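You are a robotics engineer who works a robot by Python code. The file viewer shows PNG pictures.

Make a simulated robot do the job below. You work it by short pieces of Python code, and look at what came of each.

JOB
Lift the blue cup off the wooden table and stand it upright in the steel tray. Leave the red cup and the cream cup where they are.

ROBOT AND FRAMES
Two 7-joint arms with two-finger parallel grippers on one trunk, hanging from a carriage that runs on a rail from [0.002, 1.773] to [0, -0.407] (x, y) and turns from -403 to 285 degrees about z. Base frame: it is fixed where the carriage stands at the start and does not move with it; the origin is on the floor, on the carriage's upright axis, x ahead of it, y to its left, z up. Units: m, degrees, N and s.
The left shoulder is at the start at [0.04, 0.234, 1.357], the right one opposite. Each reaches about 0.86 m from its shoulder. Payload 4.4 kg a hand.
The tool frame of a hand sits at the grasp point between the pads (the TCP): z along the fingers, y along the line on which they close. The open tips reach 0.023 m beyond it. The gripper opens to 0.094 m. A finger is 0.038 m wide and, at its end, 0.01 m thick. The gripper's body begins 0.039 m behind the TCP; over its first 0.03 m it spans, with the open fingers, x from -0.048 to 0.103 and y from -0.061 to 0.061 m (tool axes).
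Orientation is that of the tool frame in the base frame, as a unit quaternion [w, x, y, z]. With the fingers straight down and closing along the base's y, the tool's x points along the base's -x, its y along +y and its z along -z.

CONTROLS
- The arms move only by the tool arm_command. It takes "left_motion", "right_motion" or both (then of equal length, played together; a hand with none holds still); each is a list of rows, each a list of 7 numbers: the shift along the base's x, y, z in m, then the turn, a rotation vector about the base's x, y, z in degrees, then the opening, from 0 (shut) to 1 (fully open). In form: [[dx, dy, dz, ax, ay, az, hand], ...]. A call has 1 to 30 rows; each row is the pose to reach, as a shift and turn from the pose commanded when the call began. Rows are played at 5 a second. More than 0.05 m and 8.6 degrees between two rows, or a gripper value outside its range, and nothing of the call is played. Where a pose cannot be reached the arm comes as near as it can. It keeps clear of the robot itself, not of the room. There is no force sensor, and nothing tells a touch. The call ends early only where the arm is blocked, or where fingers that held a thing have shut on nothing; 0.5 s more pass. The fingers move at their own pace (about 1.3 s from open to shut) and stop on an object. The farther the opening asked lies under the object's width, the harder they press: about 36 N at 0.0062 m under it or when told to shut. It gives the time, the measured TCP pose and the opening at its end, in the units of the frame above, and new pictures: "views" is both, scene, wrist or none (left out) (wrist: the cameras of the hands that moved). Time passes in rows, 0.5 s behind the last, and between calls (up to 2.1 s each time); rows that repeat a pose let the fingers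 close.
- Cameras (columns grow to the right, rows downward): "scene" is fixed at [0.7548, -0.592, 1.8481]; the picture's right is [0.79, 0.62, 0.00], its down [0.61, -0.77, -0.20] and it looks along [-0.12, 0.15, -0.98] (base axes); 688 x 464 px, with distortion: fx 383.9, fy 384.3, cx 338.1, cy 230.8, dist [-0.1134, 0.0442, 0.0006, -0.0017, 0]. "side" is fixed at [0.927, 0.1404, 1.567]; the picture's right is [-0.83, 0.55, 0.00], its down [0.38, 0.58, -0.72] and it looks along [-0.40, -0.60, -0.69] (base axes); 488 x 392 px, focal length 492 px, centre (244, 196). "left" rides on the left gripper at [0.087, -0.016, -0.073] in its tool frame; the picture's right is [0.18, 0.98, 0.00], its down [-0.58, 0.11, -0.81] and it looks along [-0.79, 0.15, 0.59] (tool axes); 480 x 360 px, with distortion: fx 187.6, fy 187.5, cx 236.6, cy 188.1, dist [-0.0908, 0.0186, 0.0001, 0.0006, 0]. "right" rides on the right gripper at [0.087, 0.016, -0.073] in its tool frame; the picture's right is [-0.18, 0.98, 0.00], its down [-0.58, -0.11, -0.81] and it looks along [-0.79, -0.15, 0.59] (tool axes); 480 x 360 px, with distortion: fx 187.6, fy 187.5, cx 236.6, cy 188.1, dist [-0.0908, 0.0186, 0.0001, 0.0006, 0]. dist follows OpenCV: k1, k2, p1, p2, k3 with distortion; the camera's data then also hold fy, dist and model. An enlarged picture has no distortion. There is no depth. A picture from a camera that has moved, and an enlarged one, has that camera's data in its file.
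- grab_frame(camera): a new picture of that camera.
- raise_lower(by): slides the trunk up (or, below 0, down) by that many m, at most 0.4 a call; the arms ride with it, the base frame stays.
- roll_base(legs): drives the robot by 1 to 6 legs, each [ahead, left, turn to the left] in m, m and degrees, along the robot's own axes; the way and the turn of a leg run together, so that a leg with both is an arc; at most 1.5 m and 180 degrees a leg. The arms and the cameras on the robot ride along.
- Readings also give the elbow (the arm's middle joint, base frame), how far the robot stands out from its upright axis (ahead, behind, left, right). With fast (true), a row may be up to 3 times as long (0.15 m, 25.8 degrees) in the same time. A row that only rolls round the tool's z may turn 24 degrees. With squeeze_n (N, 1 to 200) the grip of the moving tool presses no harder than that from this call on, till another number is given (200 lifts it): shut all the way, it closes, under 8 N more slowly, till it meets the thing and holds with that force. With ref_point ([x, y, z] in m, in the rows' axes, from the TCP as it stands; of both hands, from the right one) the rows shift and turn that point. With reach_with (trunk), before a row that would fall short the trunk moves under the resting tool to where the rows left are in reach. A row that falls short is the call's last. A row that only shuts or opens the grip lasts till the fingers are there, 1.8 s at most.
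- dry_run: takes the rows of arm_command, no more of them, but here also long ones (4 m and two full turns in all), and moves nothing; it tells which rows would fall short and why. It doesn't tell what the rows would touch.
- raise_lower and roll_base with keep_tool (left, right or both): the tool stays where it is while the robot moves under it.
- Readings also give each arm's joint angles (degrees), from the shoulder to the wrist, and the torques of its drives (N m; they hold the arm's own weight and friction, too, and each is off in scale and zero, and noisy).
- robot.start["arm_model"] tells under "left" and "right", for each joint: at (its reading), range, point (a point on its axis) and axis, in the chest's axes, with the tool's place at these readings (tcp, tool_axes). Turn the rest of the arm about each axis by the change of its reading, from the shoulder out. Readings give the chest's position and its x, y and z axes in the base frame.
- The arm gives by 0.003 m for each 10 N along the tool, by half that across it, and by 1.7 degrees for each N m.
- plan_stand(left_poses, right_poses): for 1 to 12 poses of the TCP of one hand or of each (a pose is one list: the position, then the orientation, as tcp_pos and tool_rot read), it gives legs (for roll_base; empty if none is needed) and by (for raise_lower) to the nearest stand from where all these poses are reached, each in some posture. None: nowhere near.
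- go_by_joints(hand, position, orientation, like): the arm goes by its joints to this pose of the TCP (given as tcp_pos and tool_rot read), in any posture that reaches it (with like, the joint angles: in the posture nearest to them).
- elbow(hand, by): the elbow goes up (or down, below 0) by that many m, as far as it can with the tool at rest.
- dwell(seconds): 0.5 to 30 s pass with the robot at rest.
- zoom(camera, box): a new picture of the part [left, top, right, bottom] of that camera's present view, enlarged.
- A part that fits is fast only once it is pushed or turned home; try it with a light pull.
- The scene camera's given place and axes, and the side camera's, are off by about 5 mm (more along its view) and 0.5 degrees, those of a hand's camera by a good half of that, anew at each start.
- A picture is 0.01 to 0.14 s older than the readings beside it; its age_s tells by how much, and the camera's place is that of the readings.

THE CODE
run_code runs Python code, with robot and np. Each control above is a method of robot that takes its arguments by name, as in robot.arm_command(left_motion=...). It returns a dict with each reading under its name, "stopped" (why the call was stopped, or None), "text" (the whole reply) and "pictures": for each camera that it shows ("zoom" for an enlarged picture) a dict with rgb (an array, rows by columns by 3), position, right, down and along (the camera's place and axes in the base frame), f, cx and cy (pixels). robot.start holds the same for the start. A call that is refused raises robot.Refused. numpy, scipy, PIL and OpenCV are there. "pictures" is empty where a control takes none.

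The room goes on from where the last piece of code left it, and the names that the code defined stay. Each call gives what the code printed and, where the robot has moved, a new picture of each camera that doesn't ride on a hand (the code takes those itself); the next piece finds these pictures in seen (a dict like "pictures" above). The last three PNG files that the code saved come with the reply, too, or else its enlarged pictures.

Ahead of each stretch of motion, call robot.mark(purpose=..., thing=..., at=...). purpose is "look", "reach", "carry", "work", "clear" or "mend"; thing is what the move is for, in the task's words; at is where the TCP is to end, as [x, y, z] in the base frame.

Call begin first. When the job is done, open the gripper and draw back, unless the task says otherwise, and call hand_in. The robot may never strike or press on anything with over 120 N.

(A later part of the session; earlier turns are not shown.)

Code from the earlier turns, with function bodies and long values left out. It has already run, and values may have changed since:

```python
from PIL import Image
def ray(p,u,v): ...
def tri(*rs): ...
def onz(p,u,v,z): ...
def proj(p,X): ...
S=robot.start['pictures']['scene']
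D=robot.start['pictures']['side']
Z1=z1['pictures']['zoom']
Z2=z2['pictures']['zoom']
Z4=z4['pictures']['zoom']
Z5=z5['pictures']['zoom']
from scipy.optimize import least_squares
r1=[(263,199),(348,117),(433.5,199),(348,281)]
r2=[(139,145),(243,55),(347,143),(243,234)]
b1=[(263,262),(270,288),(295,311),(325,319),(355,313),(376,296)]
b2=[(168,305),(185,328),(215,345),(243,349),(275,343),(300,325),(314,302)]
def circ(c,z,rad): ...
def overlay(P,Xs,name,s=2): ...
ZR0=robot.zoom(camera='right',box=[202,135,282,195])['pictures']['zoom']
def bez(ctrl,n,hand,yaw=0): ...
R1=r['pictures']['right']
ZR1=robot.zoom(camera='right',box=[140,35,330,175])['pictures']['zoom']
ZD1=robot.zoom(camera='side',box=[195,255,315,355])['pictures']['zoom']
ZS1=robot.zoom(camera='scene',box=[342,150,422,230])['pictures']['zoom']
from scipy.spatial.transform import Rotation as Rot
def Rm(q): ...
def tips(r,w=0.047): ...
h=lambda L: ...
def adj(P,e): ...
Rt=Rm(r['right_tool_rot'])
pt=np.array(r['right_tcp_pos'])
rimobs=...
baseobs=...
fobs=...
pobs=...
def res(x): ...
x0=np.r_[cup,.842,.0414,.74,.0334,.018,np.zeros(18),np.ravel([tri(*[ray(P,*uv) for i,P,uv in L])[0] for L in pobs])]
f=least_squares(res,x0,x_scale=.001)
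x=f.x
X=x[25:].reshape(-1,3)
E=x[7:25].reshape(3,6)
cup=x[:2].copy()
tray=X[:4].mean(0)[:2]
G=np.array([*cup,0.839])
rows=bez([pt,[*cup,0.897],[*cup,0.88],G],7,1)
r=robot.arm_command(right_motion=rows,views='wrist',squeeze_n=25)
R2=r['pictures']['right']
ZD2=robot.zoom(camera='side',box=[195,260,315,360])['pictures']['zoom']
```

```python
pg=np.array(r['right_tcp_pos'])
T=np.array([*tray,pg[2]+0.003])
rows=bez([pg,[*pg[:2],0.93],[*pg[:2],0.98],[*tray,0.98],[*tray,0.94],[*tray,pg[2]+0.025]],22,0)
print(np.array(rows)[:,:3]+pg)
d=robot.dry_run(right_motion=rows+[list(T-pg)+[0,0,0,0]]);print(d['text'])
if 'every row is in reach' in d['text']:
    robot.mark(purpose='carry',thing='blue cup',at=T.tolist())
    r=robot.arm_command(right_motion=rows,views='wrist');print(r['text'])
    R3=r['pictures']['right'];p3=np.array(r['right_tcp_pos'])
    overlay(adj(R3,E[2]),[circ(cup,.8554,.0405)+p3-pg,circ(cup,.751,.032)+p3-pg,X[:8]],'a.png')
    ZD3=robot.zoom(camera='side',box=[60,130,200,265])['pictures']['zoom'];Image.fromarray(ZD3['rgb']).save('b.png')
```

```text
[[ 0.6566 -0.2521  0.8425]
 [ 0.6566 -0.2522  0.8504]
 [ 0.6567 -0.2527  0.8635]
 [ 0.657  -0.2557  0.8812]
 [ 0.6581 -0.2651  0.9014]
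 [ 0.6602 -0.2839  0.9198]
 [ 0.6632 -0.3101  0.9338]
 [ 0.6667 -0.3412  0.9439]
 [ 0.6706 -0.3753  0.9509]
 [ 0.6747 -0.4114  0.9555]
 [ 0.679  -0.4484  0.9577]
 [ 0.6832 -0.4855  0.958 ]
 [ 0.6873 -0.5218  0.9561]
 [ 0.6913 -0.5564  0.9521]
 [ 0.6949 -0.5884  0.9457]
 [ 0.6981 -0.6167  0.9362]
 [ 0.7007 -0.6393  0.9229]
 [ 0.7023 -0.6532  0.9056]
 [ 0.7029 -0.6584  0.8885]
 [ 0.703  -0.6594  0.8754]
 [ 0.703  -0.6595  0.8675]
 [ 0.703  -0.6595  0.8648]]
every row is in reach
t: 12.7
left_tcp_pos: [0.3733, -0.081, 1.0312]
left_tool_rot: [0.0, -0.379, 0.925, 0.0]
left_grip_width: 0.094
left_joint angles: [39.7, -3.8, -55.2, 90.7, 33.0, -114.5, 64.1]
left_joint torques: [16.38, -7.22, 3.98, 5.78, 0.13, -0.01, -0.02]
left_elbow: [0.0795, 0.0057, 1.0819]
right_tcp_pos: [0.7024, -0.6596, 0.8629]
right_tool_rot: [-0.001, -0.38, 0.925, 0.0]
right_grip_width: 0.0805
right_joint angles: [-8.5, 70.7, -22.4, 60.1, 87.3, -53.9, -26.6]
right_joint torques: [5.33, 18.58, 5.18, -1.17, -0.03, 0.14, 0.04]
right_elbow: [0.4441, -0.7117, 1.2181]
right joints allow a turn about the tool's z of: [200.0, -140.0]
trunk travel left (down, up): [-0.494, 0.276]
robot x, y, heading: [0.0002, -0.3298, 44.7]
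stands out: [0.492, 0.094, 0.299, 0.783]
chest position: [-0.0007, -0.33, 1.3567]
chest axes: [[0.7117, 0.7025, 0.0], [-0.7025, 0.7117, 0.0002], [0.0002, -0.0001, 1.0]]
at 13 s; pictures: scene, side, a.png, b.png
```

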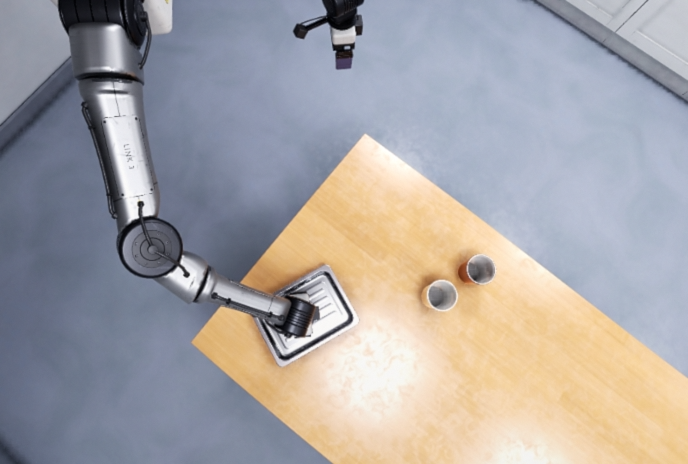

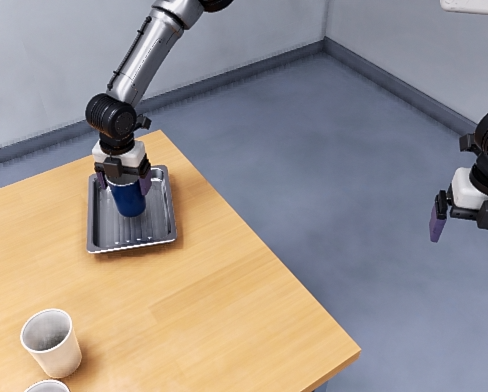

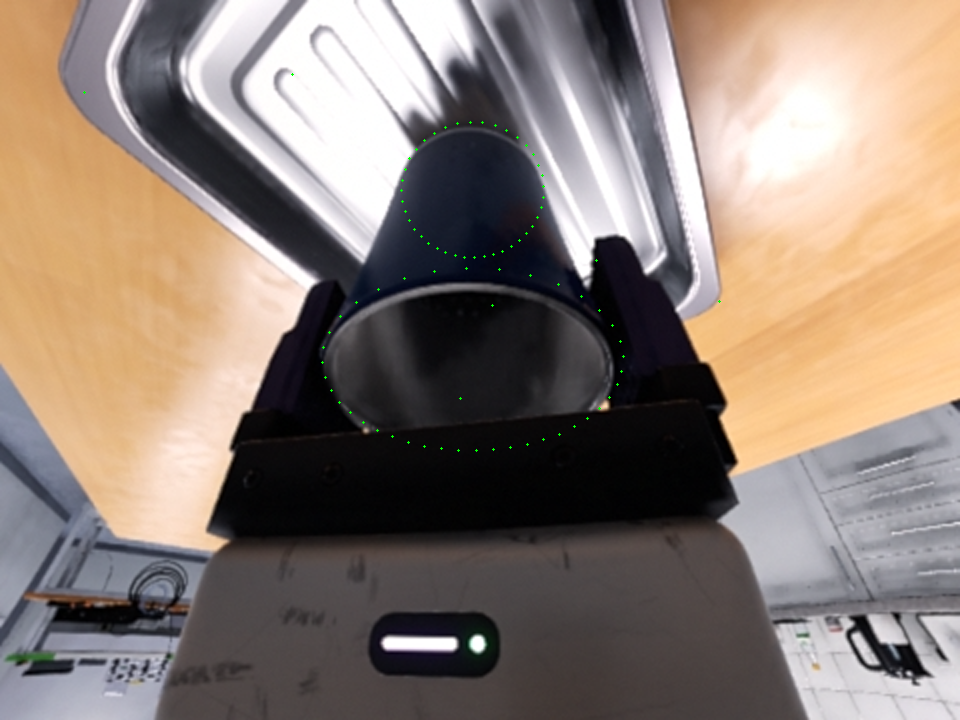

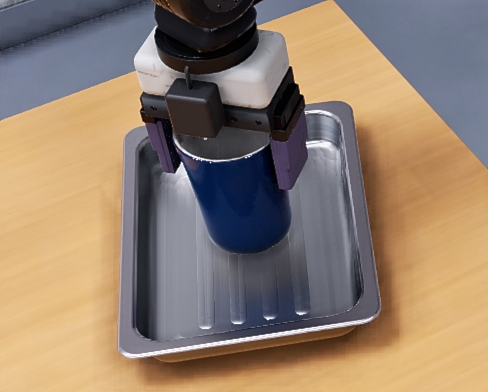

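```python
rows=bez([[0,0,0],[0,0,-0.022]],4,0)
r=robot.arm_command(right_motion=rows,views='wrist');print(r['text'])
R4=r['pictures']['right']
Image.fromarray(np.hstack([R3['rgb'],R4['rgb']])).save('a.png')
ZD4=robot.zoom(camera='side',box=[85,160,180,245])['pictures']['zoom'];Image.fromarray(ZD4['rgb']).save('b.png')
ZR4=robot.zoom(camera='right',box=[180,25,300,115])['pictures']['zoom'];Image.fromarray(ZR4['rgb']).save('c.png')
```

```text
t: 13.9
left_tcp_pos: [0.3737, -0.0813, 1.0312]
left_tool_rot: [0.0, -0.379, 0.925, 0.0]
left_grip_width: 0.094
left_joint angles: [39.7, -3.8, -55.2, 90.6, 33.0, -114.5, 64.1]
left_joint torques: [15.87, -6.62, 3.3, 5.59, 0.05, 0.07, 0.03]
left_elbow: [0.0747, 0.0061, 1.0806]
right_tcp_pos: [0.704, -0.6597, 0.8424]
right_tool_rot: [-0.001, -0.38, 0.925, 0.0]
right_grip_width: 0.0805
right_joint angles: [-4.8, 67.1, -23.4, 55.5, 85.2, -54.3, -29.2]
right_joint torques: [4.55, 17.22, 4.29, -1.0, -0.02, 0.24, 0.03]
right_elbow: [0.443, -0.698, 1.1961]
right joints allow a turn about the tool's z of: [200.0, -140.0]
trunk travel left (down, up): [-0.494, 0.276]
robot x, y, heading: [0.0002, -0.3298, 44.7]
stands out: [0.492, 0.094, 0.299, 0.784]
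chest position: [-0.0005, -0.3302, 1.3569]
chest axes: [[0.7117, 0.7024, 0.0], [-0.7024, 0.7117, -0.0001], [-0.0001, 0.0001, 1.0]]
at 14 s; pictures: scene, side, a.png, b.png, c.png
```

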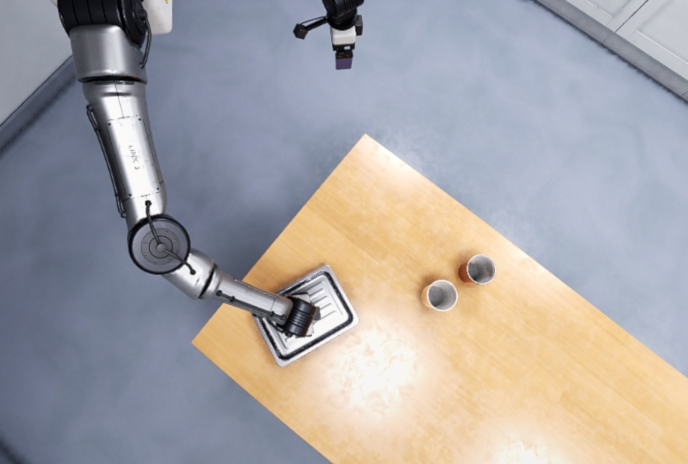

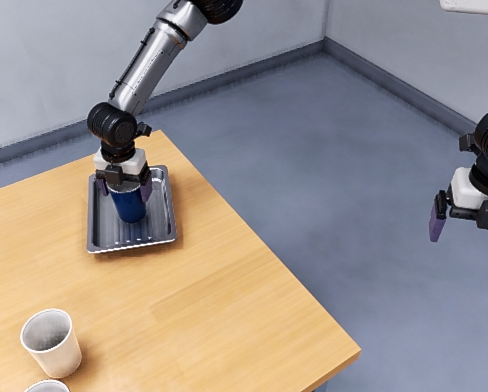

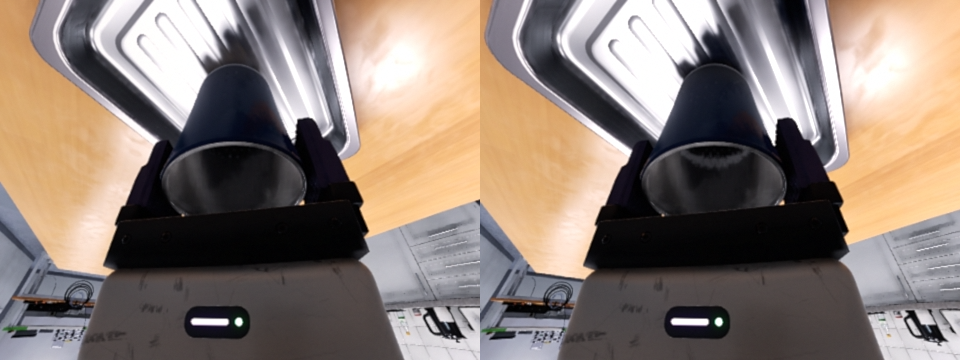

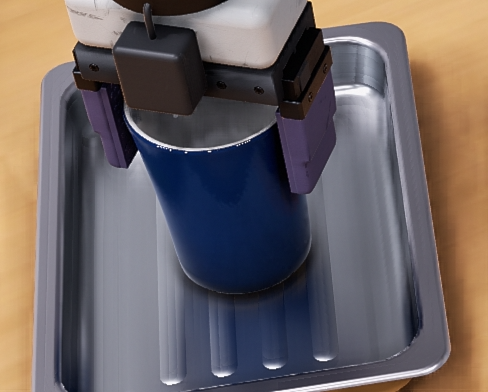

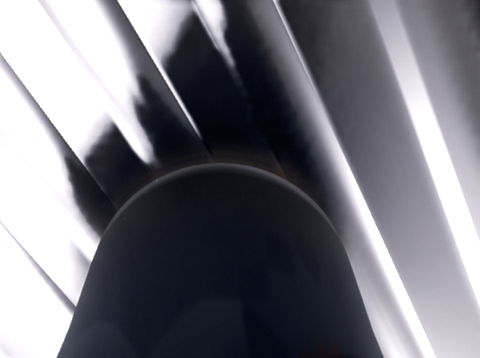

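```python
p4=np.array(r['right_tcp_pos']);end=np.array([0.58,-0.61,1.02])
rows=[[0,0,0,0,0,0,1]]+bez([p4,p4+[0,0,.07],p4+[0,0,.12],p4+[0,0,.17],end],11,1)
d=robot.dry_run(right_motion=rows);print(d['text'])
if 'every row is in reach' in d['text']:
    robot.mark(purpose='clear',thing='blue cup',at=end.tolist())
    r=robot.arm_command(right_motion=rows,views='wrist');print(r['text'])
    Image.fromarray(r['pictures']['right']['rgb']).save('a.png')
    ZD5=robot.zoom(camera='side',box=[70,155,195,265])['pictures']['zoom']
    overlay(adj(ZD5,E[1]),[circ(tray,.858,.0405),circ(tray,.7535,.032)],'b.png')
```

```text
every row is in reach
t: 17.2
left_tcp_pos: [0.3736, -0.0812, 1.0312]
left_tool_rot: [0.0, -0.379, 0.925, 0.0]
left_grip_width: 0.094
left_joint angles: [39.6, -3.8, -55.1, 90.6, 32.9, -114.5, 64.0]
left_joint torques: [16.26, -7.54, 3.82, 5.81, 0.15, -0.02, 0.03]
left_elbow: [0.0764, 0.006, 1.078]
right_tcp_pos: [0.581, -0.6101, 1.0179]
right_tool_rot: [0.001, -0.381, 0.925, 0.0]
right_grip_width: 0.0941
right_joint angles: [-30.2, 121.4, -45.9, 111.4, 122.5, -10.3, -11.6]
right_joint torques: [6.86, 12.68, 0.78, -2.09, -0.08, 0.05, 0.03]
right_elbow: [0.5025, -0.627, 1.4966]
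right joints allow a turn about the tool's z of: [220.0, -180.0]
trunk travel left (down, up): [-0.494, 0.276]
robot x, y, heading: [0.0002, -0.3298, 44.7]
stands out: [0.492, 0.094, 0.299, 0.668]
chest position: [-0.0005, -0.3301, 1.3568]
chest axes: [[0.7117, 0.7025, 0.0], [-0.7025, 0.7117, 0.0], [0.0, 0.0, 1.0]]
at 17 s; pictures: scene, side, a.png, b.png
```

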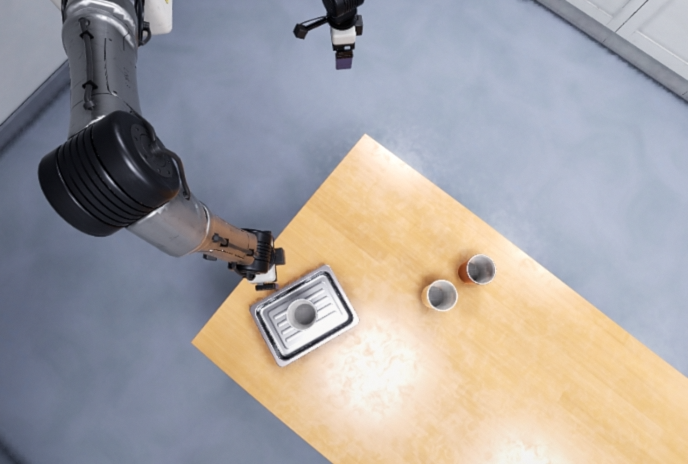

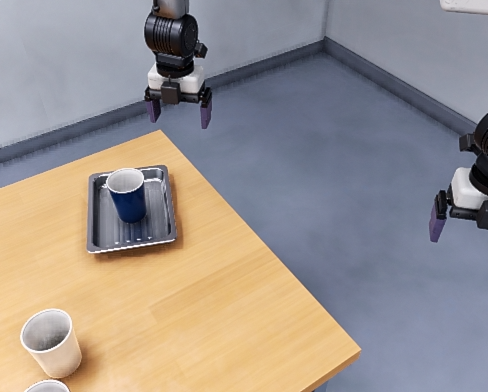

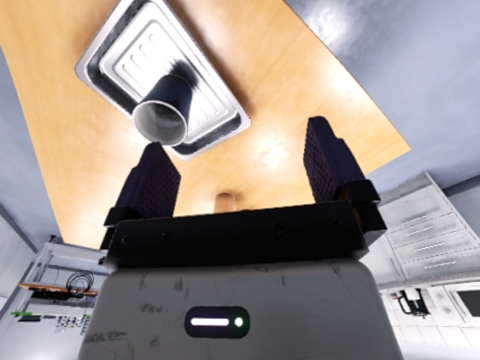

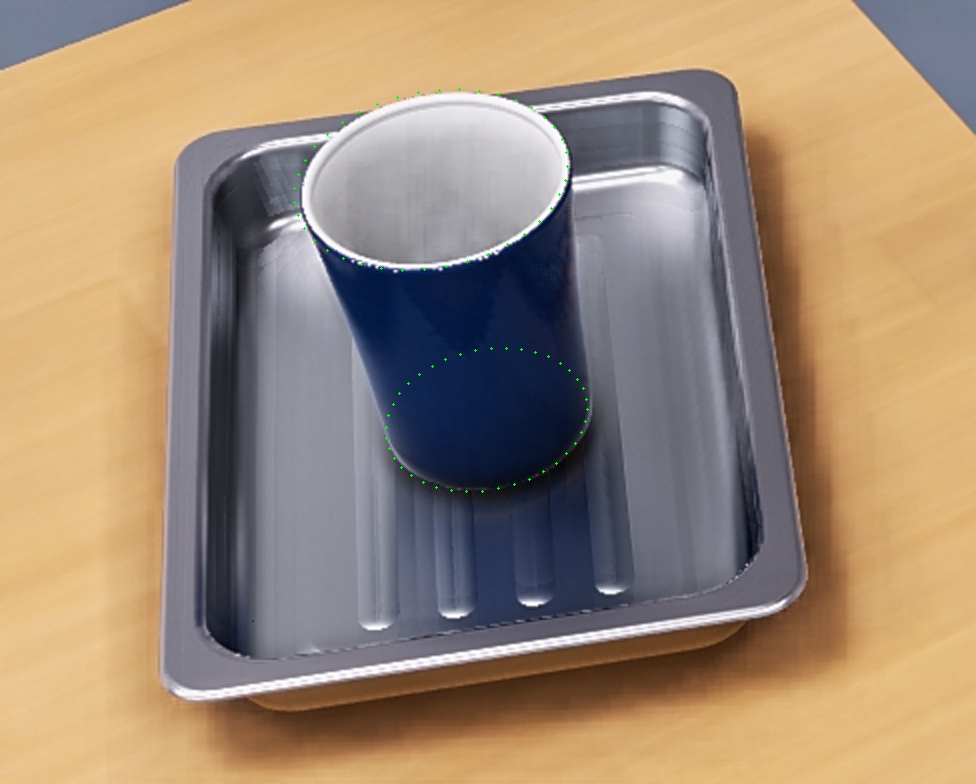

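Request:
hand_in()

```text
Handed in.
```

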